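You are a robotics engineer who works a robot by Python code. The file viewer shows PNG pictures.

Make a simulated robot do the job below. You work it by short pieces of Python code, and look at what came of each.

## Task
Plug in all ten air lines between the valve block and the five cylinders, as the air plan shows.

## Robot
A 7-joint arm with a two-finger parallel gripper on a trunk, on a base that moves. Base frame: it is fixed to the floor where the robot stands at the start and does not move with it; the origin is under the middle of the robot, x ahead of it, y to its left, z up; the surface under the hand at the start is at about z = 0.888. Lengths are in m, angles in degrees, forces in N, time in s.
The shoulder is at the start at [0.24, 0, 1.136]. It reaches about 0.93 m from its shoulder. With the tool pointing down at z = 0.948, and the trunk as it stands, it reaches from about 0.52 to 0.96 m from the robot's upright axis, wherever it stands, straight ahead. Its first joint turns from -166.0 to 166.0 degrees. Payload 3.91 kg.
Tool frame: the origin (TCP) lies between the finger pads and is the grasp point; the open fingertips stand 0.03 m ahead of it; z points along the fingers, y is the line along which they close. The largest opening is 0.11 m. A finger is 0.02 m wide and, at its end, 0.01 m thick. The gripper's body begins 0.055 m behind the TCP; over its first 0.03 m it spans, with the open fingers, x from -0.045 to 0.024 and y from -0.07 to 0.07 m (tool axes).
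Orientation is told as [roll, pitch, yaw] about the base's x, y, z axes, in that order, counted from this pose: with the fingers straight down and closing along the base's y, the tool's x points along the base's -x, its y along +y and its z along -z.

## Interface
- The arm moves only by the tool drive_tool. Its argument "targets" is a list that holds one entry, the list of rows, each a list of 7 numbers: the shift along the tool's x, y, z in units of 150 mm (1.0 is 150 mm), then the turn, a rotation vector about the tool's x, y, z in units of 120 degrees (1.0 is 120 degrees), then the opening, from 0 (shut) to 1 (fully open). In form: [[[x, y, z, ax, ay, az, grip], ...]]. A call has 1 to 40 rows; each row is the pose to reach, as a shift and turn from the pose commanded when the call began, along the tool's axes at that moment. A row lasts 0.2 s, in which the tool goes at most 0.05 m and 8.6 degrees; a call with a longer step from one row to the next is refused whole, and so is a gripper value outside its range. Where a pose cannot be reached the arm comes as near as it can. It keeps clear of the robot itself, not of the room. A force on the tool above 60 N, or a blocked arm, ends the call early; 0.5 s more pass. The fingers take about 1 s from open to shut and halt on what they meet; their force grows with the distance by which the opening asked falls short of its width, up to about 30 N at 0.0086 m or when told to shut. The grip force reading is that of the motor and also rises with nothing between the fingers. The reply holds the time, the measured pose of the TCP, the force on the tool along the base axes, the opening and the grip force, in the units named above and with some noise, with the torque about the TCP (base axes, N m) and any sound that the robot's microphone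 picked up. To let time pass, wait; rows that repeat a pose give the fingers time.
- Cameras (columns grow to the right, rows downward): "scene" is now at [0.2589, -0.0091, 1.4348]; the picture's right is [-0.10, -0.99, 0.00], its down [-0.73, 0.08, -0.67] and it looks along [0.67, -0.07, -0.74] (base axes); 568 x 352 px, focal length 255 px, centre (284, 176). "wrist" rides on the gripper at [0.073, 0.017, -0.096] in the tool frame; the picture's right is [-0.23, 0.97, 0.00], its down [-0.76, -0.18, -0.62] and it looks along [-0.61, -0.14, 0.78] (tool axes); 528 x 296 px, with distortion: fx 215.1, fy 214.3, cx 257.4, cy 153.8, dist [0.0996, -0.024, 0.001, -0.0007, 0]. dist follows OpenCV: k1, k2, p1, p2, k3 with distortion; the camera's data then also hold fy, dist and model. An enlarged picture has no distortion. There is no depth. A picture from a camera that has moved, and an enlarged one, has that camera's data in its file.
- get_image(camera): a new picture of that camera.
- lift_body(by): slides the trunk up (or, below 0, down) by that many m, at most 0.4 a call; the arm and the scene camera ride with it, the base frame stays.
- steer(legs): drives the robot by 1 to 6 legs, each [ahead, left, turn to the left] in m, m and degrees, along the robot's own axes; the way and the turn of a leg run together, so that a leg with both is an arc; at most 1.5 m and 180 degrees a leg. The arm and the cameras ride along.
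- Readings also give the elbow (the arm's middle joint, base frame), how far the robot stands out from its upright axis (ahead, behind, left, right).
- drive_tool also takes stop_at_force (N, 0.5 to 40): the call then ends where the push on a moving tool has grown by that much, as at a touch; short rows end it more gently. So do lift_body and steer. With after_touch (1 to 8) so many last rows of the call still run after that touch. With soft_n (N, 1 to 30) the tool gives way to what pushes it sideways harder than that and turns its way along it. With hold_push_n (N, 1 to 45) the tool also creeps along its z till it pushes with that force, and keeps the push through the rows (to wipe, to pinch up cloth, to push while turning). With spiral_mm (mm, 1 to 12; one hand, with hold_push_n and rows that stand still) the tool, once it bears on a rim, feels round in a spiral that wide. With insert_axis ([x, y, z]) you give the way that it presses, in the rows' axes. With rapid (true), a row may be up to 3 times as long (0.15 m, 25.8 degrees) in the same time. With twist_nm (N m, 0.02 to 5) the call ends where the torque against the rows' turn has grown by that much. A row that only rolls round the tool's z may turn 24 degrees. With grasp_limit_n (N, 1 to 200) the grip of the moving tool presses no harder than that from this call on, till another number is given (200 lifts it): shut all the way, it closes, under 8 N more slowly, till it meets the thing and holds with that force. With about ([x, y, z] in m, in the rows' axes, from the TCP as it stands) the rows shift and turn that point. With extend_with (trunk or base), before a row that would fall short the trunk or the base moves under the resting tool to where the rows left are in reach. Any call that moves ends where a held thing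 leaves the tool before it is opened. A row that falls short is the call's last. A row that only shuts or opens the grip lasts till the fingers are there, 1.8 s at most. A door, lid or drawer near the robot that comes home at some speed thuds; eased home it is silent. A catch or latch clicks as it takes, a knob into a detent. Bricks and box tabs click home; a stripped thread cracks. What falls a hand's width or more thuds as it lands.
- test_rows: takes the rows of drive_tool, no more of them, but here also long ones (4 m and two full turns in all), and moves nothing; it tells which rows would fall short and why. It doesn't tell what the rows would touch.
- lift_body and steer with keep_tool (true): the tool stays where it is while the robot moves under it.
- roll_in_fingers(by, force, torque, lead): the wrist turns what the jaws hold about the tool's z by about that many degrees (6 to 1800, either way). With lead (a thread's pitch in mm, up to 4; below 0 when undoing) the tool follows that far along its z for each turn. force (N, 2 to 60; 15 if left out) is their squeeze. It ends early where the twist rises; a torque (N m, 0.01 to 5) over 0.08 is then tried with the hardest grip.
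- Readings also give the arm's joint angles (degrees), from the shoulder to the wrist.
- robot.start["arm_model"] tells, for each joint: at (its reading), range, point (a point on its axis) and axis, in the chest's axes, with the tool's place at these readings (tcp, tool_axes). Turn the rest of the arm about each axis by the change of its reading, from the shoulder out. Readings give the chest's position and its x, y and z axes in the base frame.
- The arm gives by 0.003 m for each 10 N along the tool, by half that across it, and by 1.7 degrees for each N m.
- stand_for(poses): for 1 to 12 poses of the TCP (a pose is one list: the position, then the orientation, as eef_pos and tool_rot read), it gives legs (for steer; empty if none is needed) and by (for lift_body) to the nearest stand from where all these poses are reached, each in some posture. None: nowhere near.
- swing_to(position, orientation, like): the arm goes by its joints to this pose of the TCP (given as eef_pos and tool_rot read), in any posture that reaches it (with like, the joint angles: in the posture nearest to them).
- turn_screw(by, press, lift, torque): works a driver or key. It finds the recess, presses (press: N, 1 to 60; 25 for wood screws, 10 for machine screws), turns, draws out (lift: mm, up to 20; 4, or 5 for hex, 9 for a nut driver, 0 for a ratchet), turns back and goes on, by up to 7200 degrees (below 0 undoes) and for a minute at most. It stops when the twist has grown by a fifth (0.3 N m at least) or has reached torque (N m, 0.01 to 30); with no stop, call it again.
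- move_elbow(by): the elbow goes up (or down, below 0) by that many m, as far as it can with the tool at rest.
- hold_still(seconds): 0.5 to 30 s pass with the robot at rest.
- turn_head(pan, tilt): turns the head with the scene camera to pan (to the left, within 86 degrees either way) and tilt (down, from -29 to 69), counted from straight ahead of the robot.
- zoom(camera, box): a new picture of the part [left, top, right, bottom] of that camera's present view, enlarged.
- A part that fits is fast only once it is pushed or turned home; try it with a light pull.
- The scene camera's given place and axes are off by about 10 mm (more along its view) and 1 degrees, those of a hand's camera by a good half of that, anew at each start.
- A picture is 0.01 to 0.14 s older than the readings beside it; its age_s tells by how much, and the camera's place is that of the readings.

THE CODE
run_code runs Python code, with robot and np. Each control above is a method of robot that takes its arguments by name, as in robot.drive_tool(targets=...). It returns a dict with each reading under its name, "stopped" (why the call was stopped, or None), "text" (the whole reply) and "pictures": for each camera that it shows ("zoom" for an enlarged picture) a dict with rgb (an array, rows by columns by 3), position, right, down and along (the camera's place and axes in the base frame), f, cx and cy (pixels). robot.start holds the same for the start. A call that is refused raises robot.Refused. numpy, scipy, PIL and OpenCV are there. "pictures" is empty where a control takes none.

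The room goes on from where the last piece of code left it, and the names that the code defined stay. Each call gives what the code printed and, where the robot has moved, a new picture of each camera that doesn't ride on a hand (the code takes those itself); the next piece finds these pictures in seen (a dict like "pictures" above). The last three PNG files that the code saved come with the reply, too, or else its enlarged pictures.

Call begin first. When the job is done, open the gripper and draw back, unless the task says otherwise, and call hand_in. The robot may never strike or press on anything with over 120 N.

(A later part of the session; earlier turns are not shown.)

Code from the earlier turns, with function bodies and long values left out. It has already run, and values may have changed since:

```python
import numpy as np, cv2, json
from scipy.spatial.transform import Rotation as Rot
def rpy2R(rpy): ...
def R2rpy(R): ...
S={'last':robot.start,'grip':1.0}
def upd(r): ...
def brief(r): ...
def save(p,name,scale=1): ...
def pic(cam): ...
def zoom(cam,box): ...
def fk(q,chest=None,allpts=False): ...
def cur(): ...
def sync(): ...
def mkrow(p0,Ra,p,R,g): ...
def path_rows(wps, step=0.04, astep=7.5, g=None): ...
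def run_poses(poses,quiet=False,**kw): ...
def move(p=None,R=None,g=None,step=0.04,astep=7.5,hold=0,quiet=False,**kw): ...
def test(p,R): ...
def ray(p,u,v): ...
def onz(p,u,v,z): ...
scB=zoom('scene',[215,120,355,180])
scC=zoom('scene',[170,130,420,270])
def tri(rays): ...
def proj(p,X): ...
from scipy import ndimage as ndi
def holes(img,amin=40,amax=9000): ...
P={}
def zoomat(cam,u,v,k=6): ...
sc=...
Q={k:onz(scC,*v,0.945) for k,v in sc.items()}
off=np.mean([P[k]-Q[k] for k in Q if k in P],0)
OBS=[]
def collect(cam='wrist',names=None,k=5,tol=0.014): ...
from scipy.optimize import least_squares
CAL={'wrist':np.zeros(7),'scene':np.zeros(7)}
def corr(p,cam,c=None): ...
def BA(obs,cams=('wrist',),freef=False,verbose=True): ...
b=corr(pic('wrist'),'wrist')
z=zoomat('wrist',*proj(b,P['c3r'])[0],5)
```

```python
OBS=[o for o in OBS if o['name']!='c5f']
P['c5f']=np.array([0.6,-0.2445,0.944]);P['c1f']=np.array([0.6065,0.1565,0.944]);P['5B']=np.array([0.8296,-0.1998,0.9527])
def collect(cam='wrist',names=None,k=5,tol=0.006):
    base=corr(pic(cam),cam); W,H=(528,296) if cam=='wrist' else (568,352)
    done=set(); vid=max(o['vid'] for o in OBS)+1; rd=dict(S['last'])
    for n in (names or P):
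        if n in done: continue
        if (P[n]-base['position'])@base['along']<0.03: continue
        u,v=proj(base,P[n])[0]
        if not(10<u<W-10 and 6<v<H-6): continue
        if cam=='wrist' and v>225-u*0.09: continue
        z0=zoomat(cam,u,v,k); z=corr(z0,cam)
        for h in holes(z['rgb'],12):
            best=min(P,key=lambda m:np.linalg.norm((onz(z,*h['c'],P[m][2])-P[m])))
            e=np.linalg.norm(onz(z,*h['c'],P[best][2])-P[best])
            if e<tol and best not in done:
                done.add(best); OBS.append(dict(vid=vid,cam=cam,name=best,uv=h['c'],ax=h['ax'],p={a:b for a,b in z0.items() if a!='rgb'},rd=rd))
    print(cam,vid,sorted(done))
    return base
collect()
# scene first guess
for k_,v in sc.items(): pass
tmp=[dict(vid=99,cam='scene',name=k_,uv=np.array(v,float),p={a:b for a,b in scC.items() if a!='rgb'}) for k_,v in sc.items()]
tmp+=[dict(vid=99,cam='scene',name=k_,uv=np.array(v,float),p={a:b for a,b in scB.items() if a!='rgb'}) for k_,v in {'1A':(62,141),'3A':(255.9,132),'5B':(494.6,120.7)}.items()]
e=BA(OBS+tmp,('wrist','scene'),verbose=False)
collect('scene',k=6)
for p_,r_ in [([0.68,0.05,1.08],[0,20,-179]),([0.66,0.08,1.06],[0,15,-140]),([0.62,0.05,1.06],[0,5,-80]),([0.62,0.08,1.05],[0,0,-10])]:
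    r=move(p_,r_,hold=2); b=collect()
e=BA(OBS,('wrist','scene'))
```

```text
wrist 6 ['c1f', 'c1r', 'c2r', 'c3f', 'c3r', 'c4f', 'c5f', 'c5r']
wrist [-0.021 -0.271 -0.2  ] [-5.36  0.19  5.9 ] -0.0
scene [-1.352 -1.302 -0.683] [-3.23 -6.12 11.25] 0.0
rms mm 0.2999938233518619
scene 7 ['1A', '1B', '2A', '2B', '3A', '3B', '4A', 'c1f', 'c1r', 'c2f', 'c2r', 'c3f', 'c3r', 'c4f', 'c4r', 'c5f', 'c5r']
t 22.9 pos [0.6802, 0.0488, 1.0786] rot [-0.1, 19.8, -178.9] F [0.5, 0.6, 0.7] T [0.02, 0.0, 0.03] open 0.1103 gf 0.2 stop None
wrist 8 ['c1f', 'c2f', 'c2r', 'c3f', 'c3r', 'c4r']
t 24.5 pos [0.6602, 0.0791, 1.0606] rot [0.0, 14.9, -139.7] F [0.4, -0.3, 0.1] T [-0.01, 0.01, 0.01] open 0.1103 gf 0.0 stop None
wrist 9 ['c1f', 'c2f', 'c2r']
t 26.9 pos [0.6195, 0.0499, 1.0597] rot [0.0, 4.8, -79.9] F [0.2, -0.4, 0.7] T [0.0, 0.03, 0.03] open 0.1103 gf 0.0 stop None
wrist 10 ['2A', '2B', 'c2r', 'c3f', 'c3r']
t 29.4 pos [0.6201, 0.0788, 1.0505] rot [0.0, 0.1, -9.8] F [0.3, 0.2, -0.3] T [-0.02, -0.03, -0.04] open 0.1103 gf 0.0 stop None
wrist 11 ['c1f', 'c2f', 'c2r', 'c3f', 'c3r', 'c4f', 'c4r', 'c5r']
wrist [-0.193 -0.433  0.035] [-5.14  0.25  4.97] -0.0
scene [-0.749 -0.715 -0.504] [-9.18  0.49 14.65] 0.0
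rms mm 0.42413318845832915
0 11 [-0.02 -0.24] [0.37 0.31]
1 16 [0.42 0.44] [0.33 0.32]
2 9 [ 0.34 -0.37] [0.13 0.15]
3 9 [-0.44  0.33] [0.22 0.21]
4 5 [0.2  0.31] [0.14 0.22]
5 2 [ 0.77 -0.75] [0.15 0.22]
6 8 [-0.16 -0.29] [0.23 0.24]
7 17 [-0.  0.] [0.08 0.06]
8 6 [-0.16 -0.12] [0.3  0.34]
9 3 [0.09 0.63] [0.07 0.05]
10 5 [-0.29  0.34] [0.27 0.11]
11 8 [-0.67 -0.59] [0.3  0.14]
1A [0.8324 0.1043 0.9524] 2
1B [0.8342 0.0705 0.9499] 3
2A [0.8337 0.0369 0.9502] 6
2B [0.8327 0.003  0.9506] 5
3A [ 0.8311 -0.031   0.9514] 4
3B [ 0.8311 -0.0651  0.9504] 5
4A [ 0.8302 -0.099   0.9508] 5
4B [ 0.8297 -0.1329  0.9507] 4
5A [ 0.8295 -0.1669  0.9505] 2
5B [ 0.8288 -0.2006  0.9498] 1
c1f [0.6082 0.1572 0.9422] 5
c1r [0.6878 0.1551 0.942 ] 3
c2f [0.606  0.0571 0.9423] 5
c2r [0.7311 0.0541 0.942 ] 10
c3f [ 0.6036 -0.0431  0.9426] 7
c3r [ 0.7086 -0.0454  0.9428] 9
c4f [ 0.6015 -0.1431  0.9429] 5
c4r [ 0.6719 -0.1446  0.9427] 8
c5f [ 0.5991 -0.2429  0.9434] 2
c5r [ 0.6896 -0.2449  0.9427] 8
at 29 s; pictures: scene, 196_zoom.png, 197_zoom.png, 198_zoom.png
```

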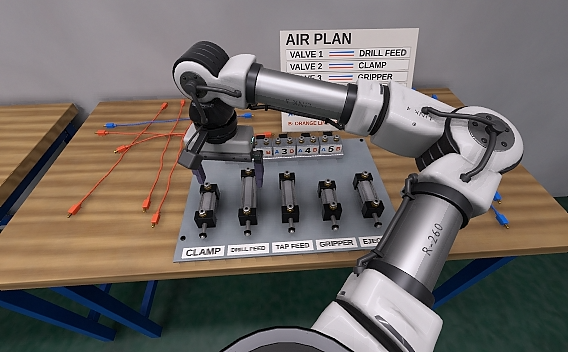

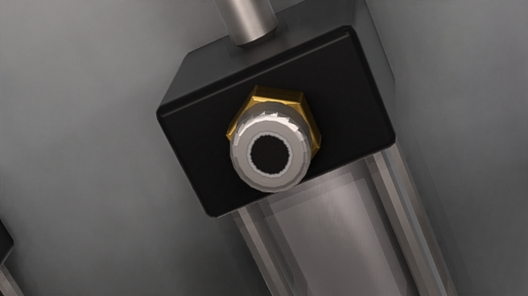

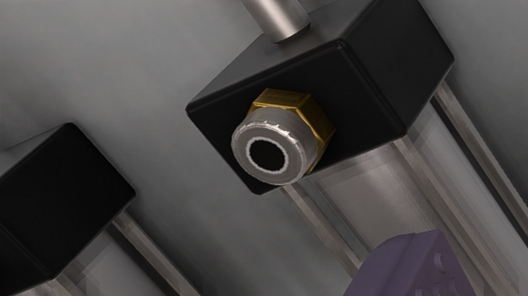

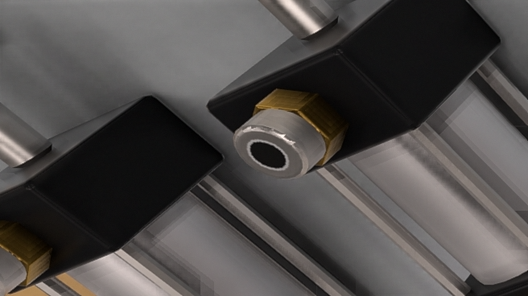

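```python
for o in [o for o in OBS if o['vid']==11][:6]: print(o['p']['position'],o['p']['along'],o['p']['right'],o['p']['f'])
cal0={k:v.copy() for k,v in CAL.items()}
e=BA(OBS,('wrist','scene'),freef=True)
```

```text
[0.5523 0.1094 1.146 ] [ 0.5732 -0.2429 -0.7827] [ 3.900e-01  9.208e-01 -2.000e-04] 1079.4
[0.5523 0.1094 1.146 ] [ 0.5732 -0.2429 -0.7827] [ 3.900e-01  9.208e-01 -2.000e-04] 1082.4
[0.5523 0.1094 1.146 ] [ 0.5732 -0.2429 -0.7827] [ 3.900e-01  9.208e-01 -2.000e-04] 1099.0
[0.5523 0.1094 1.146 ] [ 0.5732 -0.2429 -0.7827] [ 3.900e-01  9.208e-01 -2.000e-04] 1099.0
[0.5523 0.1094 1.146 ] [ 0.5732 -0.2429 -0.7827] [ 3.900e-01  9.208e-01 -2.000e-04] 1111.3
[0.5523 0.1094 1.146 ] [ 0.5732 -0.2429 -0.7827] [ 3.900e-01  9.208e-01 -2.000e-04] 1086.8
wrist [-0.109 -0.405  0.017] [-5.2   0.32  7.54] -0.0085
scene [-0.739 -0.784 -0.517] [-8.3   0.75  7.66] 0.0119
rms mm 0.42300157619210405
0 11 [-0.06 -0.2 ] [0.31 0.33]
1 16 [0.43 0.46] [0.4  0.35]
2 9 [ 0.27 -0.33] [0.16 0.13]
3 9 [-0.37  0.24] [0.28 0.2 ]
4 5 [0.21 0.26] [0.16 0.18]
5 2 [ 0.75 -0.78] [0.17 0.28]
6 8 [-0.12 -0.26] [0.2  0.21]
7 17 [-0.  0.] [0.04 0.07]
8 6 [-0.18 -0.07] [0.3  0.34]
9 3 [0.14 0.59] [0.07 0.01]
10 5 [-0.25  0.3 ] [0.25 0.07]
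11 8 [-0.68 -0.64] [0.39 0.18]
1A [0.8369 0.1052 0.9478] 2
1B [0.834  0.0707 0.9495] 3
2A [0.8337 0.037  0.9496] 6
2B [0.8328 0.003  0.9498] 5
3A [ 0.8312 -0.0309  0.9506] 4
3B [ 0.8307 -0.0649  0.9504] 5
4A [ 0.8299 -0.0988  0.9507] 5
4B [ 0.8293 -0.1327  0.9507] 4
5A [ 0.8292 -0.1666  0.9504] 2
5B [ 0.8286 -0.2003  0.9496] 1
c1f [0.6083 0.1571 0.9418] 5
c1r [0.6879 0.1552 0.9414] 3
c2f [0.6061 0.0571 0.9418] 5
c2r [0.7312 0.0541 0.9414] 10
c3f [ 0.6037 -0.0431  0.9421] 7
c3r [ 0.7087 -0.0454  0.9422] 9
c4f [ 0.6017 -0.1432  0.9423] 5
c4r [ 0.672  -0.1446  0.9421] 8
c5f [ 0.5993 -0.243   0.9429] 2
c5r [ 0.6896 -0.2449  0.9423] 8
at 29 s; pictures: none, as the robot has not moved
```

```python
CAL={k:v.copy() for k,v in cal0.items()}
VN=[f'{i}{a}' for i in range(1,6) for a in 'AB']
def layout(b):
    th=b[0]; ex=np.array([np.cos(th),np.sin(th),0]); ey=np.array([-np.sin(th),np.cos(th),0]); D={}
    for i,n in enumerate(VN): D[n]=b[1:4]-ey*0.034*i
    for i in range(5):
        D[f'c{i+1}f']=b[4:7]-ey*0.1*i; D[f'c{i+1}r']=D[f'c{i+1}f']+ex*b[7+i]
    return D
B0=np.r_[-0.02,0.834,0.1045,0.9505,0.608,0.157,0.9425,0.08,0.125,0.105,0.07,0.09]
def BA2(obs):
    global B0
    vids=sorted(set(o['vid'] for o in obs)); cams=('wrist','scene')
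    x0=np.r_[CAL['wrist'][:6],CAL['scene'][:6],B0,np.zeros(6*len(vids))]
    def res(x,pri=True):
        D=layout(x[12:24]); out=[]
        for o in obs:
            i=cams.index(o['cam']); j=vids.index(o['vid'])
            q=corr(o['p'],o['cam'],np.r_[x[6*i:6*i+6]+x[24+6*j:30+6*j],0]); X=D[o['name']]
            out.append((proj(q,X)[0]-o['uv'])/q['f']*((X-q['position'])@q['along'])*1000/0.1)
        out=np.concatenate(out)
        if pri: out=np.r_[out,(x[24:].reshape(-1,6)/np.r_[[0.0015]*3,[0.0003]*3]).ravel(),x[:12]/np.r_[[0.01]*3,[0.006]*3,[0.02]*3,[0.01]*3]]
        return out
    s=least_squares(res,x0,x_scale=0.001,loss='soft_l1',f_scale=3)
    CAL['wrist']=np.r_[s.x[:6],0];CAL['scene']=np.r_[s.x[6:12],0];B0=s.x[12:24]
    print('rms mm',np.sqrt((res(s.x,False)**2).mean())*0.1)
    sd=np.sqrt(np.diag(np.linalg.inv(s.jac.T@s.jac)))
    for c in cams: print(c,np.degrees(CAL[c][:3]).round(3),(CAL[c][3:6]*1000).round(2))
    print(B0.round(4),(sd[:24]*1000).round(2)); print((s.x[24:].reshape(-1,6)*1000).round(1))
    P.update(layout(B0))
BA2(OBS)
for n in sorted(P): print(n,P[n].round(4))
```

```text
rms mm 0.03475486749698933
wrist [-0.073 -0.445  0.137] [-5.26  1.78  2.97]
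scene [-0.748 -0.823 -0.35 ] [-8.25 -0.94 12.89]
[-0.0233  0.8351  0.1051  0.9527  0.6082  0.1574  0.9449  0.08    0.125
  0.105   0.07    0.09  ] [0.69 0.88 1.09 0.2  0.83 1.37 1.64 1.78 1.74 0.68 1.07 1.34 1.17 0.28
 0.24 1.57 0.31 0.15 1.58 0.08 0.05 0.05 0.05 0.06]
[[-0.7  1.3  2.7 -0.2  0.3 -1.3]
 [-1.6  1.  -1.4  0.5  0.4  0.4]
 [ 1.4  1.3  0.7  0.2 -0.2  0.1]
 [ 0.5 -0.8 -0.4 -0.5  0.2 -0.5]
 [-0.4 -0.4  1.5 -0.1  0.1 -0.1]
 [ 1.6  1.3  0.   0.2 -0.3 -0.4]
 [ 0.2 -2.5 -1.3  0.1 -0.2 -0.1]
 [-0.1 -0.1 -0.  -0.  -0.   0. ]
 [ 0.5 -1.6  0.5  0.  -0.2  0.8]
 [-1.5 -0.3 -1.  -0.2  0.1  0.2]
 [-0.6  0.1 -0.9  0.1 -0.   0.7]
 [ 0.5  0.3 -0.1 -0.3 -0.1 -0.2]]
1A [0.8351 0.1051 0.9527]
1B [0.8343 0.0711 0.9527]
2A [0.8335 0.0372 0.9527]
2B [0.8327 0.0032 0.9527]
3A [ 0.8319 -0.0308  0.9527]
3B [ 0.8311 -0.0648  0.9527]
4A [ 0.8303 -0.0988  0.9527]
4B [ 0.8295 -0.1328  0.9527]
5A [ 0.8287 -0.1668  0.9527]
5B [ 0.8279 -0.2008  0.9527]
c1f [0.6082 0.1574 0.9449]
c1r [0.6882 0.1556 0.9449]
c2f [0.6059 0.0574 0.9449]
c2r [0.7308 0.0545 0.9449]
c3f [ 0.6036 -0.0425  0.9449]
c3r [ 0.7085 -0.045   0.9449]
c4f [ 0.6012 -0.1425  0.9449]
c4r [ 0.6712 -0.1441  0.9449]
c5f [ 0.5989 -0.2425  0.9449]
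c5r [ 0.6889 -0.2446  0.9449]
at 29 s; pictures: none, as the robot has not moved
```

```python
def cpic(cam): return corr(pic(cam),cam)
def czoom(cam,box): return corr(zoom(cam,box),cam)
def czoomX(cam,X,k=6,base=None):
    base=base or cpic(cam); return corr(zoomat(cam,*proj(base,X)[0],k),cam)
r=move([0.64,0.26,1.06],[0,0,-68],g=0.3,hold=3); print(r['joint angles'])
b=cpic('scene'); z=czoomX('scene',S['p']+[0,0,0.1],2,b); save(z,'a.png',2); hz=z
w=cpic('wrist'); save(w,'w.png',2)
```

```text
t 31.7 pos [0.6394, 0.2605, 1.0602] rot [0.2, -0.1, -68.1] F [0.3, -0.1, 0.3] T [0.0, 0.0, 0.02] open 0.0334 gf 0.1 stop None
[21.9, 109.0, -85.0, 105.1, -70.5, 89.6, -27.8]
at 32 s; pictures: scene, a.png, w.png
```

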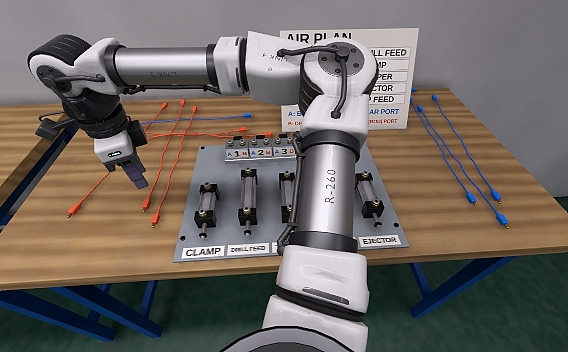

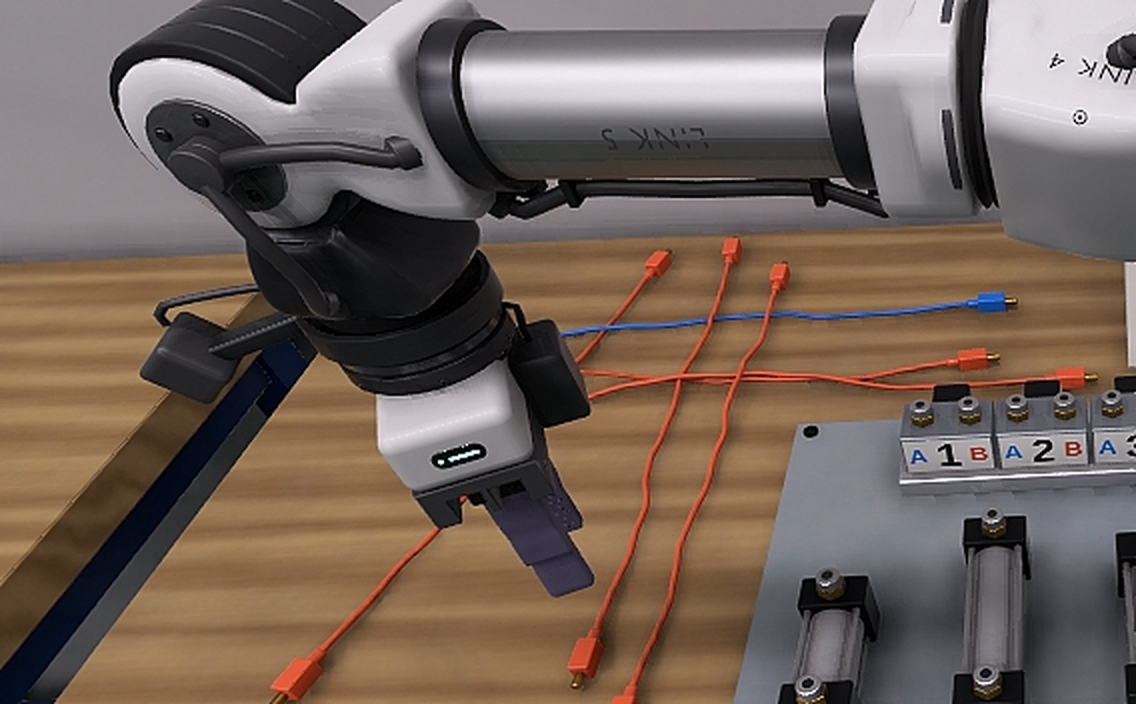

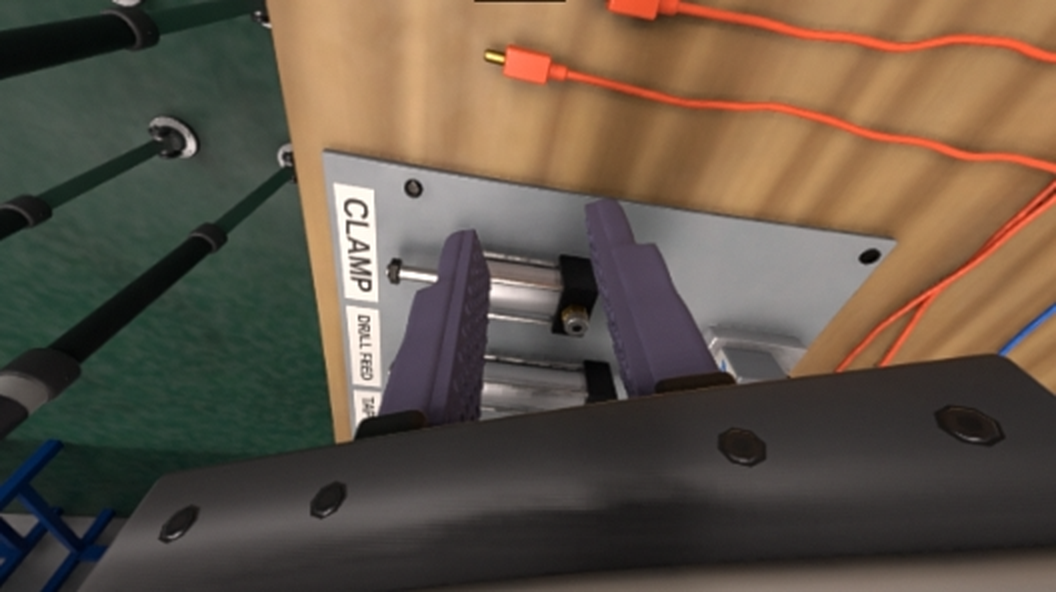

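```python
p_,R_=cur()
def ontool(pc,u,v,axis,val,pose=None):
    p_,R_=pose or cur()
    o,d=ray(pc,u,v); o=R_.T@(o-p_); d=R_.T@d
    return o+d*(val-o[axis])/d[axis]
for n,(u,v,y) in dict(cam_ll=(140,375,0.0),cam_lr=(212,402,0.0),cam_top=(180,313,0.03),cam_r=(240,345,0.02),box_tr=(553,322,0.02),box_br=(592,412,-0.02),box_bl=(543,428,-0.02),tipL=(550,597,-0.027),tipR=(595,585,-0.027),bodyL=(385,475,-0.07),bodyR=(532,452,-0.07),fl=(300,340,0),fr=(503,300,0),wl=(110,80,0)).items():
    print(n,ontool(hz,u/2,v/2,1,y).round(3))
zs=czoom('scene',[125,190,175,230]); save(zs,'a.png',1.5)
zw=czoom('wrist',[225,8,313,58]); save(zw,'b.png',1.5)
zf=czoom('wrist',[190,85,370,200]); save(zf,'c.png',2)
```

```text
cam_ll [ 0.093  0.    -0.123]
cam_lr [ 0.08   0.    -0.105]
cam_top [ 0.08   0.03  -0.128]
cam_r [ 0.067  0.02  -0.114]
box_tr [-0.042  0.02  -0.089]
box_br [-0.044 -0.02  -0.065]
box_bl [-0.023 -0.02  -0.064]
tipL [ 0.012 -0.027  0.027]
tipR [-0.008 -0.027  0.029]
bodyL [ 0.023 -0.07  -0.1  ]
bodyR [-0.025 -0.07  -0.091]
fl [ 0.041  0.    -0.121]
fr [-0.031  0.    -0.116]
wl [ 0.039  0.    -0.223]
at 32 s; pictures: a.png, b.png, c.png
```

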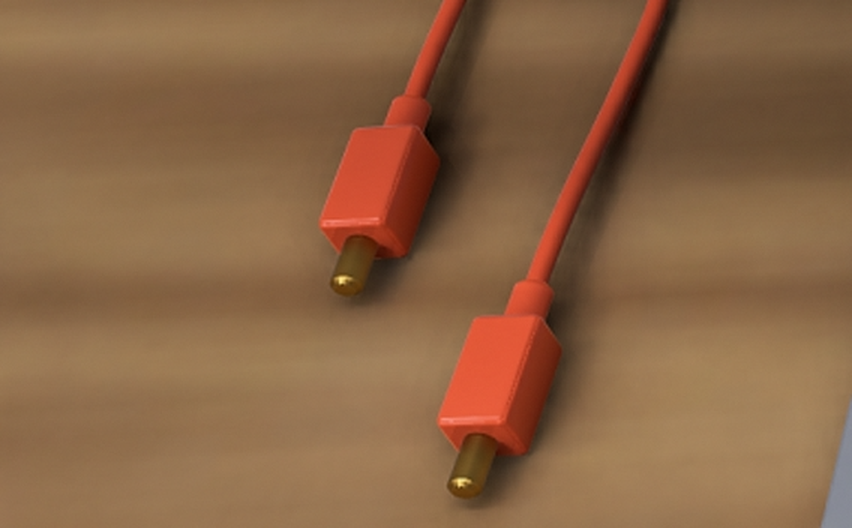

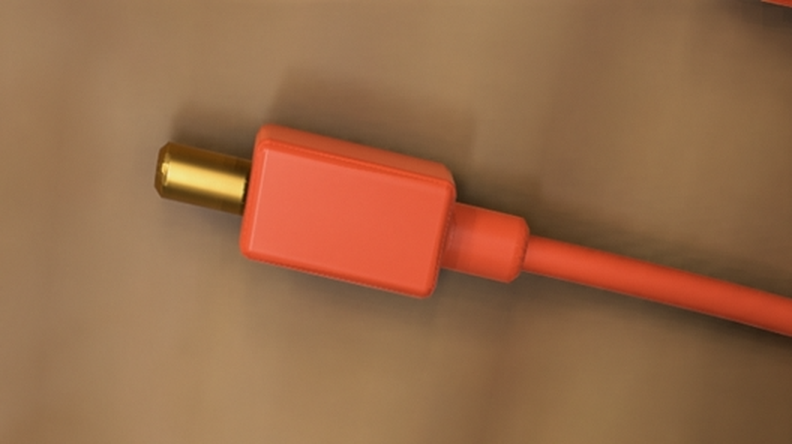

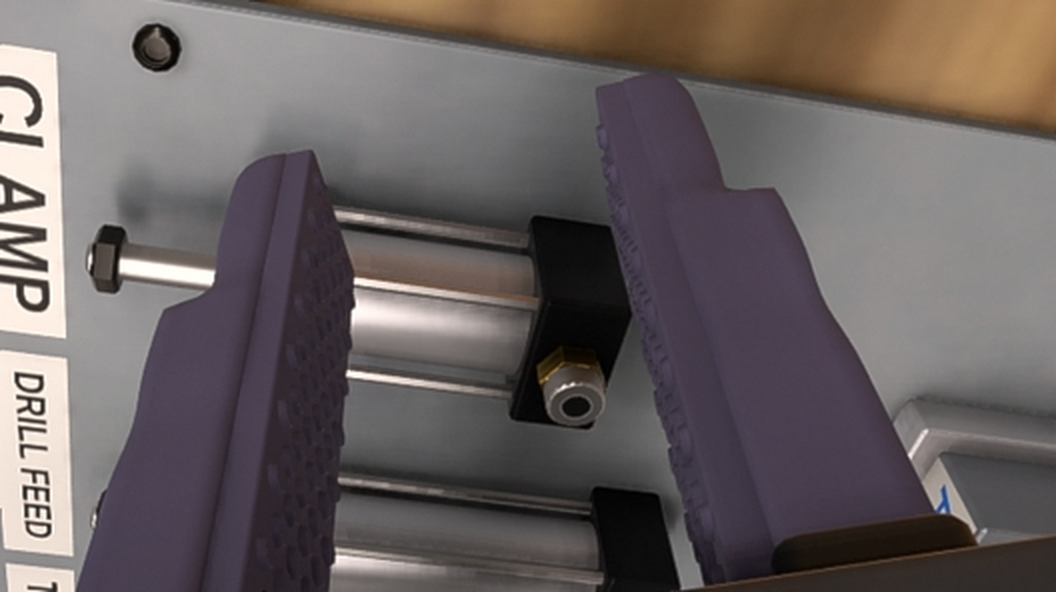

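```python
def T2(a,b): return tri([ray(zs,a[0]/1.5,a[1]/1.5),ray(zw,b[0]/1.5,b[1]/1.5)])
c1=T2((440,420),(258,140));c2=T2((504,419),(240,258));c3=T2((475,316),(455,182));c4=T2((543,316),(432,299));tp=T2((462,488),(158,170));bt=T2((535,285),(526,250))
for c in (c1,c2,c3,c4,tp,bt): print(c[0].round(4),c[1])
print(np.linalg.norm(c1[0]-c2[0]),np.linalg.norm(c3[0]-c4[0]),np.linalg.norm(c1[0]-c3[0]),np.linalg.norm(c2[0]-c4[0]))
for n,(u,v) in dict(tipin=(597,88),tipout=(680,80),s1=(725,190),s2=(776,188),s3=(825,300),s4=(935,515),inner=(705,585),Ltipin=(312,150),Lout=(240,175),Ls1=(214,285),Ls2=(165,310),Ls3=(130,430)).items():
    print(n,ontool(zf,u/2,v/2,0,0.010).round(4))
print(ontool(zf,353/2,262/2,0,-0.010).round(4), S['last']['opening'])
```

```text
[0.625  0.2949 0.8908] [0.52, 0.52]
[0.6243 0.2828 0.891 ] [0.13, 0.13]
[0.6481 0.2941 0.8904] [0.26, 0.26]
[0.6477 0.2816 0.8897] [0.0, 0.0]
[0.6135 0.2896 0.8858] [0.13, 0.13]
[0.6585 0.2875 0.8846] [0.12, 0.12]
0.012121318830161598 0.012592831921828711 0.02312349104793825 0.023497957870286287
tipin [0.01   0.0193 0.0352]
tipout [0.01   0.029  0.0326]
s1 [0.01   0.0288 0.0068]
s2 [0.01   0.0335 0.0054]
s3 [ 0.01    0.0331 -0.0135]
s4 [ 0.01    0.0334 -0.0388]
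inner [ 0.01    0.0172 -0.0419]
Ltipin [ 0.01   -0.0171  0.035 ]
Lout [ 0.01   -0.0264  0.0324]
Ls1 [ 0.01   -0.0261  0.0081]
Ls2 [ 0.01   -0.0312  0.0051]
Ls3 [ 0.01   -0.0311 -0.0141]
[-0.01   -0.0174  0.0387] 0.0334
at 32 s; pictures: none, as the robot has not moved
```

```python
pose_zf=cur(); 
def totool(pc,pose):
    p_,R_=pose; q=dict(pc); q['position']=R_.T@(pc['position']-p_)
    for k in('right','down','along'): q[k]=R_.T@pc[k]
    return q
zft=totool(zf,pose_zf); print(zft['position'],zft['along'],zft['right'])
r=move(g=0.7,hold=3)
zf2=czoom('wrist',[190,75,370,190]); save(zf2,'a.png',2); zf2t=totool(zf2,cur()); print(zf2t['position'],zf2t['along'],zf2t['right'])
for p_,r_ in [([0.62,0.08,1.07],[0,-30,-20]),([0.60,-0.05,1.05],[0,-35,0]),([0.78,-0.02,1.05],[0,-30,0]),([0.76,0.02,1.07],[0,-25,-50]),([0.74,0.0,1.10],[0,35,-20]),([0.62,0.0,1.10],[0,35,-30])]:
    t=test(p_,r_)
    if 'every row' not in t: print(t); continue
    r=move(p_,r_,hold=2); print(r['joint angles']); b=collect()
BA2(OBS)
```

```text
[ 0.0728927   0.0121255  -0.09174784] [-0.60530678 -0.1482931   0.78205681] [-0.23275105  0.97252701  0.00426216]
t 33.3 pos [0.6393, 0.2603, 1.0603] rot [0.2, 0.0, -68.1] F [0.5, -0.4, -0.1] T [0.02, 0.01, -0.01] open 0.0771 gf 0.1 stop None
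[ 0.07295829  0.01208943 -0.09171702] [-0.60630408 -0.14770758  0.7813948 ] [-0.23235331  0.97262491  0.0035671 ]
t 35.5 pos [0.6206, 0.0794, 1.0707] rot [0.0, -30.1, -19.9] F [0.9, -0.3, -1.4] T [0.01, 0.01, -0.01] open 0.0771 gf 0.0 stop None
[52.4, 110.4, -75.3, 137.6, -94.5, 93.3, -72.8]
wrist 12 ['1B', '2A', '2B', '3A', '3B', '4A', '4B', 'c2r', 'c3f', 'c3r', 'c4f', 'c4r', 'c5r']
would fall short: row 1 (row 1: joint 4 at its end (1 is at the shoulder); short by 0.043 m and 7.0 degrees; the last pose is in reach with the trunk moved by -0.05 m; with extend_with the robot looks for a place from which the rows are in reach)
t 37.2 pos [0.7781, -0.0211, 1.0496] rot [0.0, -30.2, 0.0] F [-0.3, -0.5, -0.3] T [0.0, 0.0, -0.01] open 0.0771 gf 0.1 stop None
[61.6, 100.7, -82.6, 115.2, -102.2, 74.9, -122.6]
wrist 13 ['1A', '1B', '2A', '2B', '3A', '3B', '4A', '4B', '5A', '5B']
t 39.1 pos [0.7605, 0.0205, 1.0695] rot [-0.2, -25.2, -50.1] F [-0.3, -0.3, -0.6] T [-0.02, -0.03, 0.01] open 0.0771 gf 0.0 stop None
[44.9, 108.3, -85.6, 106.3, -94.6, 98.4, -69.4]
wrist 14 ['2A', '2B', '3A', '3B', '4A', '4B', '5A', '5B', 'c3r', 'c4f', 'c4r', 'c5f', 'c5r']
t 41.7 pos [0.74, -0.0001, 1.0997] rot [0.0, 35.0, -19.9] F [-0.4, 0.4, 0.2] T [-0.02, 0.01, 0.01] open 0.0771 gf 0.0 stop None
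[40.4, 106.1, -91.6, 71.3, -44.9, 114.3, -121.4]
wrist 15 ['c2f', 'c2r', 'c3f', 'c4f', 'c4r', 'c5r']
t 43.1 pos [0.6203, -0.0011, 1.1005] rot [-0.3, 35.2, -30.0] F [0.8, -0.1, -0.3] T [-0.02, -0.02, 0.0] open 0.0771 gf 0.1 stop None
[60.6, 109.2, -85.7, 102.7, -36.5, 100.0, -104.4]
wrist 16 ['c1r']
rms mm 0.03762724999554694
wrist [-0.077 -0.449  0.203] [-5.15  2.02  2.46]
scene [-0.735 -0.776 -0.301] [-8.65 -1.23 12.48]
[-0.0244  0.8352  0.1048  0.9534  0.6085  0.1574  0.9455  0.08    0.125
  0.105   0.07    0.09  ] [0.56 0.7  0.76 0.15 0.25 0.31 1.61 1.69 1.63 0.6  0.53 0.45 0.86 0.18
 0.19 0.37 0.2  0.13 0.36 0.08 0.05 0.04 0.04 0.05]
[[-1.1  0.5  2.4 -0.4  0.3 -1.2]
 [-1.9  0.4 -1.6  0.5  0.5  0.6]
 [ 1.2  0.7  0.5  0.1 -0.1  0.1]
 [ 0.2 -1.1 -0.4 -0.8  0.2 -0.5]
 [-0.6 -0.9  1.5 -0.1  0.2  0. ]
 [ 1.4  1.2  0.3  0.2 -0.3 -0.3]
 [ 0.4 -2.9 -1.4  0.1 -0.2 -0.1]
 [-0.1 -0.1 -0.  -0.  -0.   0. ]
 [ 1.  -2.   0.4  0.  -0.3  0.7]
 [-1.2 -0.4 -1.1 -0.2  0.1  0.1]
 [-0.7 -0.2 -0.7  0.1 -0.   0.7]
 [ 0.2 -0.2 -0.3 -0.3  0.  -0. ]
 [-0.1  1.3  0.2 -0.4  0.1 -1.2]
 [ 0.9  0.7 -0.7  0.3 -0.4  0.4]
 [-0.2  0.3  0.1  0.9  0.2 -0.2]
 [-0.5 -1.   1.  -0.2 -0.4  0.7]
 [ 0.8  3.2  0.1  0.3 -0.1 -0.2]]
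at 43 s; pictures: scene, a.png
```

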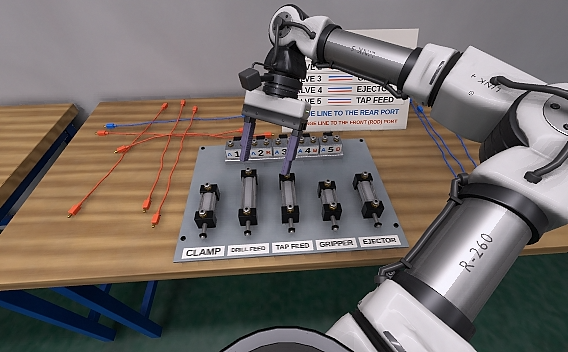

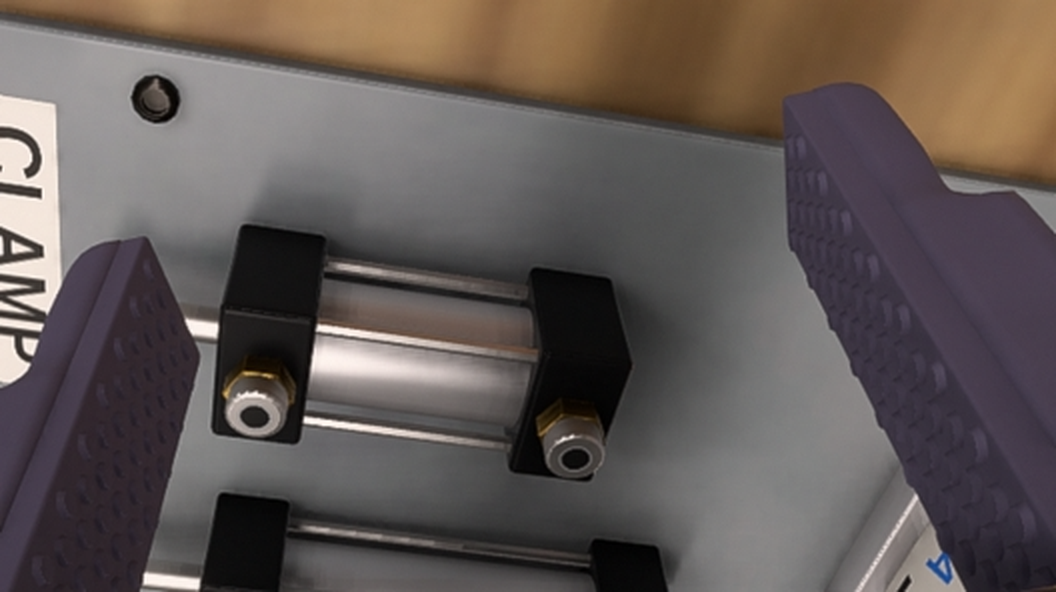

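```python
r=robot.get_image(camera='wrist'); print({k:v for k,v in r.items() if k!='pictures'})
pw=r['pictures']['wrist']; print(totool(pw,cur())['position'])
pz=zoom('wrist',[190,75,370,190]); print(totool(pz,cur())['position'])
for v in sorted(set(o['vid'] for o in OBS)):
    o=[o for o in OBS if o['vid']==v][0]
    if o['cam']=='wrist':
        q=totool(o['p'],(np.array(o['rd']['eef_pos']),rpy2R(o['rd']['tool_rot']))); print(v,q['position'].round(4),q['along'].round(4),q['right'].round(4))
```

```text
{'stopped': None, 'text': 'taken', 'taken': ''}
[ 0.07302569  0.01754312 -0.09396344]
[ 0.07302569  0.01754312 -0.09396344]
0 [ 0.072   0.0179 -0.0942] [-0.6067 -0.141   0.7824] [-2.256e-01  9.742e-01  7.000e-04]
1 [ 0.0721  0.0177 -0.0952] [-0.6064 -0.1415  0.7826] [-0.229   0.9734 -0.0013]
2 [ 0.0731  0.0173 -0.0954] [-0.6076 -0.1421  0.7815] [-0.2254  0.9743  0.0019]
3 [ 0.073  0.018 -0.095] [-0.6089 -0.1416  0.7805] [-2.257e-01  9.742e-01  7.000e-04]
4 [ 0.0741  0.0177 -0.094 ] [-0.6079 -0.1435  0.7809] [-0.2278  0.9738  0.0016]
5 [ 0.0728  0.015  -0.0942] [-0.607  -0.1398  0.7824] [-0.2261  0.9741 -0.0014]
6 [ 0.0729  0.0168 -0.0956] [-0.6065 -0.1402  0.7826] [-0.2272  0.9739 -0.0016]
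8 [ 0.0726  0.016  -0.0968] [-0.6049 -0.1403  0.7838] [-0.2271  0.9739 -0.001 ]
9 [ 0.0738  0.0161 -0.0958] [-0.6048 -0.1433  0.7833] [-2.304e-01  9.731e-01  1.000e-04]
10 [ 0.0749  0.0183 -0.0966] [-0.6059 -0.1435  0.7824] [-0.229   0.9734  0.0012]
11 [ 0.0722  0.0186 -0.0954] [-0.6075 -0.1418  0.7816] [-2.276e-01  9.737e-01 -2.000e-04]
12 [ 0.0712  0.0174 -0.0942] [-0.6079 -0.1414  0.7812] [-2.274e-01  9.739e-01 -9.000e-04]
13 [ 0.0716  0.0177 -0.0958] [-0.6047 -0.1412  0.7839] [-2.277e-01  9.737e-01 -3.000e-04]
14 [ 0.0724  0.0159 -0.0958] [-0.6071 -0.1407  0.7821] [-0.2271  0.9739 -0.0011]
15 [ 0.073   0.0184 -0.0964] [-0.6046 -0.1425  0.7837] [-0.2275  0.9738  0.0016]
16 [ 0.073   0.0175 -0.094 ] [-0.6078 -0.1419  0.7813] [-2.277e-01  9.738e-01 -4.000e-04]
at 43 s; pictures: 272_zoom.png
```

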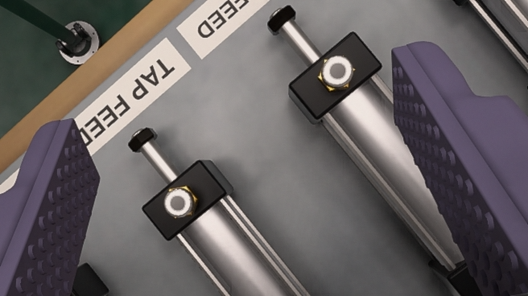

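```python
import copy
mt=[totool(o['p'],(np.array(o['rd']['eef_pos']),rpy2R(o['rd']['tool_rot']))) for o in OBS if o['cam']=='wrist']
MNT={k:np.mean([m[k] for m in mt],0) for k in('position','right','down','along')}; print(MNT)
def fromeef(p,rd):
    q=dict(p); R=rpy2R(rd['tool_rot']); q['position']=np.array(rd['eef_pos'])+R@MNT['position']
    for k in('right','down','along'): q[k]=R@MNT[k]
    return q
for v in sorted(set(o['vid'] for o in OBS)):
    o=[o for o in OBS if o['vid']==v][0]
    if o['cam']=='wrist':
        rd=o['rd']; f_=fk(rd['joint angles'],rd['chest position'])[0]
        print(v,'cam-eef',((o['p']['position']-fromeef(o['p'],rd)['position'])*1000).round(1),'fk-eef',((f_-rd['eef_pos'])*1000).round(1),rd['chest position'],rd['robot x, y, heading'])
keep=(copy.deepcopy(CAL),B0.copy(),copy.deepcopy(P))
O2=[dict(o,p=fromeef(o['p'],o['rd'])) if o['cam']=='wrist' else o for o in OBS]
BA2(O2)
alt=(copy.deepcopy(CAL),B0.copy(),copy.deepcopy(P))
CAL,B0,P=copy.deepcopy(keep)
```

```text
{'position': array([ 0.07249614,  0.01737678, -0.09529263]), 'right': array([-2.27302260e-01,  9.73831153e-01, -1.38599674e-04]), 'down': array([-0.76171712, -0.17789808, -0.62300602]), 'along': array([-0.6067259 , -0.1414869 ,  0.78222066])}
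0 cam-eef [ 0.5  0.5 -1. ] fk-eef [ 0.   0.1 -1.2] [0.1405, 0.0005, 1.1328] [0.0, 0.0032, 0.1]
1 cam-eef [ 0.4  0.3 -0.1] fk-eef [ 2.   0.4 -0.6] [0.1406, 0.0001, 1.1328] [0.0, 0.0032, 0.1]
2 cam-eef [-0.6  0.1  0.1] fk-eef [-0.1 -0.7 -0.8] [0.1405, 0.0001, 1.1354] [0.0, 0.0032, 0.1]
3 cam-eef [-0.1  0.8 -0.2] fk-eef [ 0.7 -0.9 -0.6] [0.1408, 0.0003, 1.1353] [0.0, 0.0032, 0.1]
4 cam-eef [-0.   1.7 -1.2] fk-eef [-0.8 -0.  -1.3] [0.1393, 0.0002, 1.1362] [0.0, 0.0032, 0.1]
5 cam-eef [-2.4  0.4 -1. ] fk-eef [ 0.1 -0.8 -1.5] [0.1409, -0.0002, 1.1347] [0.0, 0.0032, 0.1]
6 cam-eef [0.2 0.6 0.4] fk-eef [ 0.4 -0.7  0.5] [0.1406, 0.0003, 1.1354] [0.0, 0.0032, 0.1]
8 cam-eef [-0.5  1.3  1.4] fk-eef [-0.2  0.1 -0.6] [0.1396, 0.0003, 1.1336] [0.0, 0.0032, 0.1]
9 cam-eef [0.  1.7 0.8] fk-eef [-1.1  0.8  0. ] [0.1394, 0.0001, 1.1336] [0.0, 0.0032, 0.1]
10 cam-eef [0.5 2.4 1.5] fk-eef [ 0.4  0.9 -0.1] [0.1396, 0.0003, 1.1336] [0.0, 0.0032, 0.1]
11 cam-eef [0.5 1.2 0.1] fk-eef [-0.   0.8 -1.1] [0.1395, 0.0001, 1.1339] [0.0, 0.0032, 0.1]
12 cam-eef [ 1.6 -0.6 -0.3] fk-eef [ 0.2 -0.8 -0.6] [0.1397, 0.0003, 1.1339] [0.0, 0.0032, 0.1]
13 cam-eef [0.5 0.3 0.9] fk-eef [-0.3  0.2 -1.1] [0.1396, 0.0001, 1.1339] [0.0, 0.0032, 0.1]
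14 cam-eef [-1.2 -0.9  0.5] fk-eef [-0.4 -1.4  1.2] [0.1395, 0.0001, 1.1358] [0.0, 0.0032, 0.1]
15 cam-eef [0.5 0.9 1.3] fk-eef [-0.8 -0.7  1.2] [0.1388, 0.0, 1.1374] [0.0, 0.0032, 0.1]
16 cam-eef [-1.   0.7 -0.8] fk-eef [ 1.3  0.9 -1.2] [0.1406, -0.0002, 1.1352] [0.0, 0.0032, 0.1]
rms mm 0.03704703268214536
wrist [-0.105 -0.44   0.19 ] [-5.74  1.17  3.56]
scene [-0.716 -0.794 -0.316] [-7.59  0.05 13.61]
[-0.024   0.8351  0.104   0.9518  0.6083  0.1565  0.9439  0.08    0.125
  0.105   0.07    0.09  ] [0.56 0.67 0.75 0.15 0.23 0.29 1.61 1.69 1.63 0.6  0.52 0.44 0.84 0.18
 0.19 0.35 0.2  0.14 0.34 0.08 0.05 0.04 0.04 0.05]
[[-0.2  1.7  0.8 -0.2  0.  -0.1]
 [-1.3  0.5  0.4  0.5  0.5  1. ]
 [ 0.4  0.2 -2.3 -0.3 -0.3 -0. ]
 [-1.5 -0.5 -2.2 -0.3  0.3 -0.1]
 [-0.1 -1.4  1.1 -0.  -0.5  0.6]
 [ 1.3 -1.9 -1.6 -0.4 -0.1  0.3]
 [ 0.7 -1.3 -0.6  0.9 -0.  -0.3]
 [-0.1 -0.1 -0.  -0.   0.   0. ]
 [ 0.2 -0.3  1.4 -0.   0.1  0. ]
 [-0.1 -2.4  0.7 -0.4  0.  -0.2]
 [ 1.2  0.8 -0.3  0.2 -0.2 -0.5]
 [-0.7  0.4  0.2  0.4  0.1  0.1]
 [-1.   2.1  0.9 -0.6  0.1  0.1]
 [ 1.8  0.9 -0.   0.4 -0.4 -0.1]
 [-0.2  0.5  0.4 -0.3  0.5 -0. ]
 [-0.2 -0.9  0.2  0.1  0.  -0.3]
 [-0.2  1.3  0.5  0.1  0.1 -0.1]]
at 43 s; pictures: none, as the robot has not moved
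```

```python
def avgpose(p,rd):
    a=fromeef(p,rd); q=dict(p)
    for k in('position','right','down','along'): q[k]=(np.array(p[k])+a[k])/2
    return q
O3=[dict(o,p=avgpose(o['p'],o['rd'])) if o['cam']=='wrist' else o for o in OBS]
BA2(O3)
def fin(p,cam):
    q=corr(avgpose(p,S['last']) if cam=='wrist' else p,cam); q['cam']=cam; q['pose']=cur(); return q
def cpic(cam): return fin(pic(cam),cam)
def czoom(cam,box): return fin(zoom(cam,box),cam)
def czoomX(cam,X,k=6,base=None):
    base=base or cpic(cam); return fin(zoomat(cam,*proj(base,X)[0],k),cam)
def intool(p):
    q=dict(p); q.update(MNT); return corr(q,'wrist')
a=intool(zf);b=intool(zf2); print(a['position'])
def sh(r,dy): return (r[0]-np.array([0,dy,0]),r[1])
print('near',tri([sh(ray(a,597/2,88/2),0.0167),sh(ray(a,312/2,150/2),-0.0167),sh(ray(b,783/2,97/2),0.03855),sh(ray(b,147/2,237/2),-0.03855)]))
print('far',tri([sh(ray(a,353/2,262/2),-0.0167),sh(ray(b,790/2,245/2),0.03855),sh(ray(b,198/2,350/2),-0.03855)]))
```

```text
rms mm 0.03367475379975045
wrist [-0.09  -0.447  0.195] [-5.41  1.63  2.97]
scene [-0.727 -0.784 -0.308] [-8.14 -0.65 13.02]
[-0.0242  0.8352  0.1044  0.9527  0.6084  0.157   0.9447  0.08    0.125
  0.105   0.07    0.09  ] [0.56 0.68 0.75 0.15 0.24 0.3  1.61 1.69 1.63 0.6  0.53 0.44 0.84 0.18
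 0.18 0.36 0.2  0.13 0.35 0.08 0.05 0.04 0.04 0.05]
[[-0.6  1.1  1.6 -0.3  0.2 -0.6]
 [-1.6  0.5 -0.5  0.4  0.5  0.8]
 [ 0.8  0.5 -0.8 -0.1 -0.2  0.1]
 [-0.6 -0.8 -1.3 -0.5  0.3 -0.3]
 [-0.3 -1.2  1.3 -0.1 -0.1  0.3]
 [ 1.4 -0.4 -0.7 -0.1 -0.2 -0. ]
 [ 0.6 -2.  -0.9  0.5 -0.1 -0.2]
 [-0.1 -0.1 -0.  -0.  -0.   0. ]
 [ 0.6 -1.2  0.9 -0.  -0.1  0.3]
 [-0.6 -1.4 -0.2 -0.3  0.  -0.1]
 [ 0.2  0.2 -0.5  0.2 -0.1  0.1]
 [-0.3  0.2 -0.   0.   0.1  0. ]
 [-0.5  1.7  0.5 -0.5  0.1 -0.5]
 [ 1.2  0.8 -0.3  0.3 -0.4  0.2]
 [-0.3  0.5  0.3  0.3  0.4 -0.1]
 [-0.3 -0.9  0.6 -0.1 -0.2  0.2]
 [ 0.3  2.2  0.3  0.2 -0.  -0.2]]
[ 0.07068622  0.01139458 -0.09398755]
near (array([0.01109858, 0.00087281, 0.02586458]), [0.53, 0.47, 0.29, 0.22])
far (array([-0.00725577,  0.00071956,  0.02638022]), [1.07, 1.33, 0.3])
at 43 s; pictures: none, as the robot has not moved
```

```python
DIM=dict(L=0.012,w=0.0062,h=0.0062,tr=0.00275,tl=0.0235,br=0.0035,bl=0.022)
def model_pts(D):
    rr=0.0008; parts=[]
    hs=np.array([D['L'],D['w'],D['h']])-rr; pts=[]
    for ax in range(3):
        o=[i for i in range(3) if i!=ax]
        for s1 in(-1,1):
            for s2 in(-1,1):
                for th in np.linspace(0,np.pi/2,4):
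                    for t in np.linspace(-1,1,25 if ax==0 else 13):
                        p=np.zeros(3);p[ax]=t*hs[ax];p[o[0]]=s1*(hs[o[0]]+rr*np.cos(th));p[o[1]]=s2*(hs[o[1]]+rr*np.sin(th));pts.append(p)
    parts.append(np.array(pts))
    th=np.linspace(0,2*np.pi,32,endpoint=False)
    cyl=lambda xs,rs: np.array([[x,r*np.cos(t),r*np.sin(t)] for x,r in zip(xs,rs) for t in th])
    parts.append(cyl(list(np.linspace(D['L'],D['tl']-0.001,12))+[D['tl']],[D['tr']]*12+[D['tr']-0.0009]))
    parts.append(cyl(np.linspace(-D['L'],-D['bl']+0.001,10),[D['br']]*10))
    return parts
MP=model_pts(DIM)
def masks(img,col):
    f=cv2.GaussianBlur(img.astype(np.float32),(0,0),0.7)+1; R,G,B=f[...,0],f[...,1],f[...,2]
    if col=='o': m=((R-G)/R>0.42)&(R>55)&(B<R*0.6)
    else: m=((B-R)/B>0.45)&(B>50)&(G>R*1.25)
    br=(B/R<0.40)&((R-G)/R<0.36)&(R>35)&(R>=G*0.95)
    fg=(B>G*1.10)&(R>G*1.0)&(R<B*1.05)&(B<150)
    return m,br,fg
def prep(pc,col,brass=True):
    m,br,fg=masks(pc['rgb'],col)
    u=(m|br) if brass else m
    u=cv2.morphologyEx(u.astype(np.uint8),cv2.MORPH_CLOSE,np.ones((3,3),np.uint8)); u=ndi.binary_fill_holes(u)
    sdt=np.where(u,-(ndi.distance_transform_edt(u)-0.5),ndi.distance_transform_edt(~u)-0.5)
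    fg=ndi.binary_opening(fg,iterations=2)
    return dict(pc=pc,sdt=cv2.GaussianBlur(sdt.astype(np.float32),(0,0),0.8),fgd=ndi.distance_transform_edt(~fg) if fg.any() else np.full(u.shape,99.),brass=brass)
def hull_sd(h,q):
    e=np.roll(h,-1,0)-h; n=np.c_[e[:,1],-e[:,0]]; n/=np.linalg.norm(n,axis=1)[:,None]+1e-12
    if ((h.mean(0)-h[0])@n[0])>0: n=-n
    return (q@n.T-(n*h).sum(1)).max(1)
def sil(v,c,R,parts):
    pc=v['pc']; uv=[proj(pc,c+p@R.T) for p in parts]
    hs=[cv2.convexHull(u.astype(np.float32))[:,0,:].astype(float) for u in uv]
    sc=pc['f']/((c-pc['position'])@pc['along'])*0.001
    sel=[];H,W=v['sdt'].shape
    for i,u in enumerate(uv):
        ok=hull_sd(hs[i],u)>-0.06*sc
        if i==1 and not v['brass']: ok[:]=False
        for j in range(3):
            if j!=i: ok&=hull_sd(hs[j],u)>0.7*sc
        if i==2: ok&=parts[i][:,0]>parts[i][:,0].min()+0.0012
        ok&=(u[:,0]>2)&(u[:,0]<W-3)&(u[:,1]>2)&(u[:,1]<H-3)
        idx=np.nonzero(ok)[0]
        idx=idx[v['fgd'][u[idx,1].astype(int),u[idx,0].astype(int)]>0.9*sc] if len(idx) else idx
        if len(idx):
            _,k=np.unique(np.round(u[idx]/(0.8*sc)).astype(int),axis=0,return_index=True); idx=idx[k]
        sel.append(idx)
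    return sel,sc,hs
def fitplug(views,x0,posefn,prior=None,iters=5,dims=False):
    x=np.array(x0,float)
    for it in range(iters):
        c,R=posefn(x)[:2]; parts=model_pts(posefn(x)[2]) if dims else MP
        ss=[sil(v,c,R,parts) for v in views]
        def res(y):
            o=posefn(y); c,R=o[:2]; parts=model_pts(o[2]) if dims else MP; out=[]
            for v,(sel,sc,_) in zip(views,ss):
                X=np.concatenate([p[s] for p,s in zip(parts,sel)]); u=proj(v['pc'],c+X@R.T)
                out.append(ndi.map_coordinates(v['sdt'],u[:,::-1].T,order=1,mode='nearest').astype(float)/sc*v.get('w',1))
            if prior: out.append(prior(y))
            return np.concatenate(out)
        s=least_squares(res,x,loss='cauchy',f_scale=[2,1,0.5,0.3,0.3,0.3][min(it,5)],jac=lambda y:np.array([(res(y+d)-res(y-d))/0.1 for d in np.eye(len(y))*0.05]).T,max_nfev=25)
        x=s.x
    r=res(x); return x,(round(float(np.median(np.abs(r))),3),round(float((np.abs(r)<0.4).mean()),2),len(r))
def overlay(pc,c,R,sc=1.5,parts=None,extra=None):
    im=cv2.resize(pc['rgb'],None,fx=sc,fy=sc,interpolation=cv2.INTER_CUBIC).copy()
    for p in (parts or MP):
        h=cv2.convexHull(((proj(pc,c+p@R.T)+0.5)*sc-0.5).astype(np.float32))[:,0,:]
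        cv2.polylines(im,[np.round(h*16).astype(np.int32)],True,(0,255,0),1,cv2.LINE_AA,4)
    for X in (extra if extra is not None else []):
        u=(proj(pc,X)[0]+0.5)*sc-0.5; cv2.drawMarker(im,(int(round(u[0])),int(round(u[1]))),(255,255,0),cv2.MARKER_CROSS,10,1)
    return im
def Rz(d): return Rot.from_euler('z',d,degrees=True).as_matrix()
def pf(x):
    D=dict(zip(DIM,x[4:]/1000)); return x[:3]/1000,Rz(x[3]),D
vs=[prep(zs,'o'),prep(zw,'o')]
x,q=fitplug(vs,np.r_[636,288,884.5,178,np.array(list(DIM.values()))*1000],pf,dims=True,iters=4); print(x.round(2),q)
c,R,D=pf(x); save(overlay(zs,c,R,parts=model_pts(D)),'a.png'); save(overlay(zw,c,R,parts=model_pts(D)),'b.png'); save(((vs[1]['sdt']<0)*255).astype(np.uint8),'c.png')
```

```text
[636.29 288.6  884.62 177.11  11.93   6.46   6.2    2.92  23.1    3.87
  20.87] (0.057, 0.99, 232)
at 43 s; pictures: a.png, b.png, c.png
```

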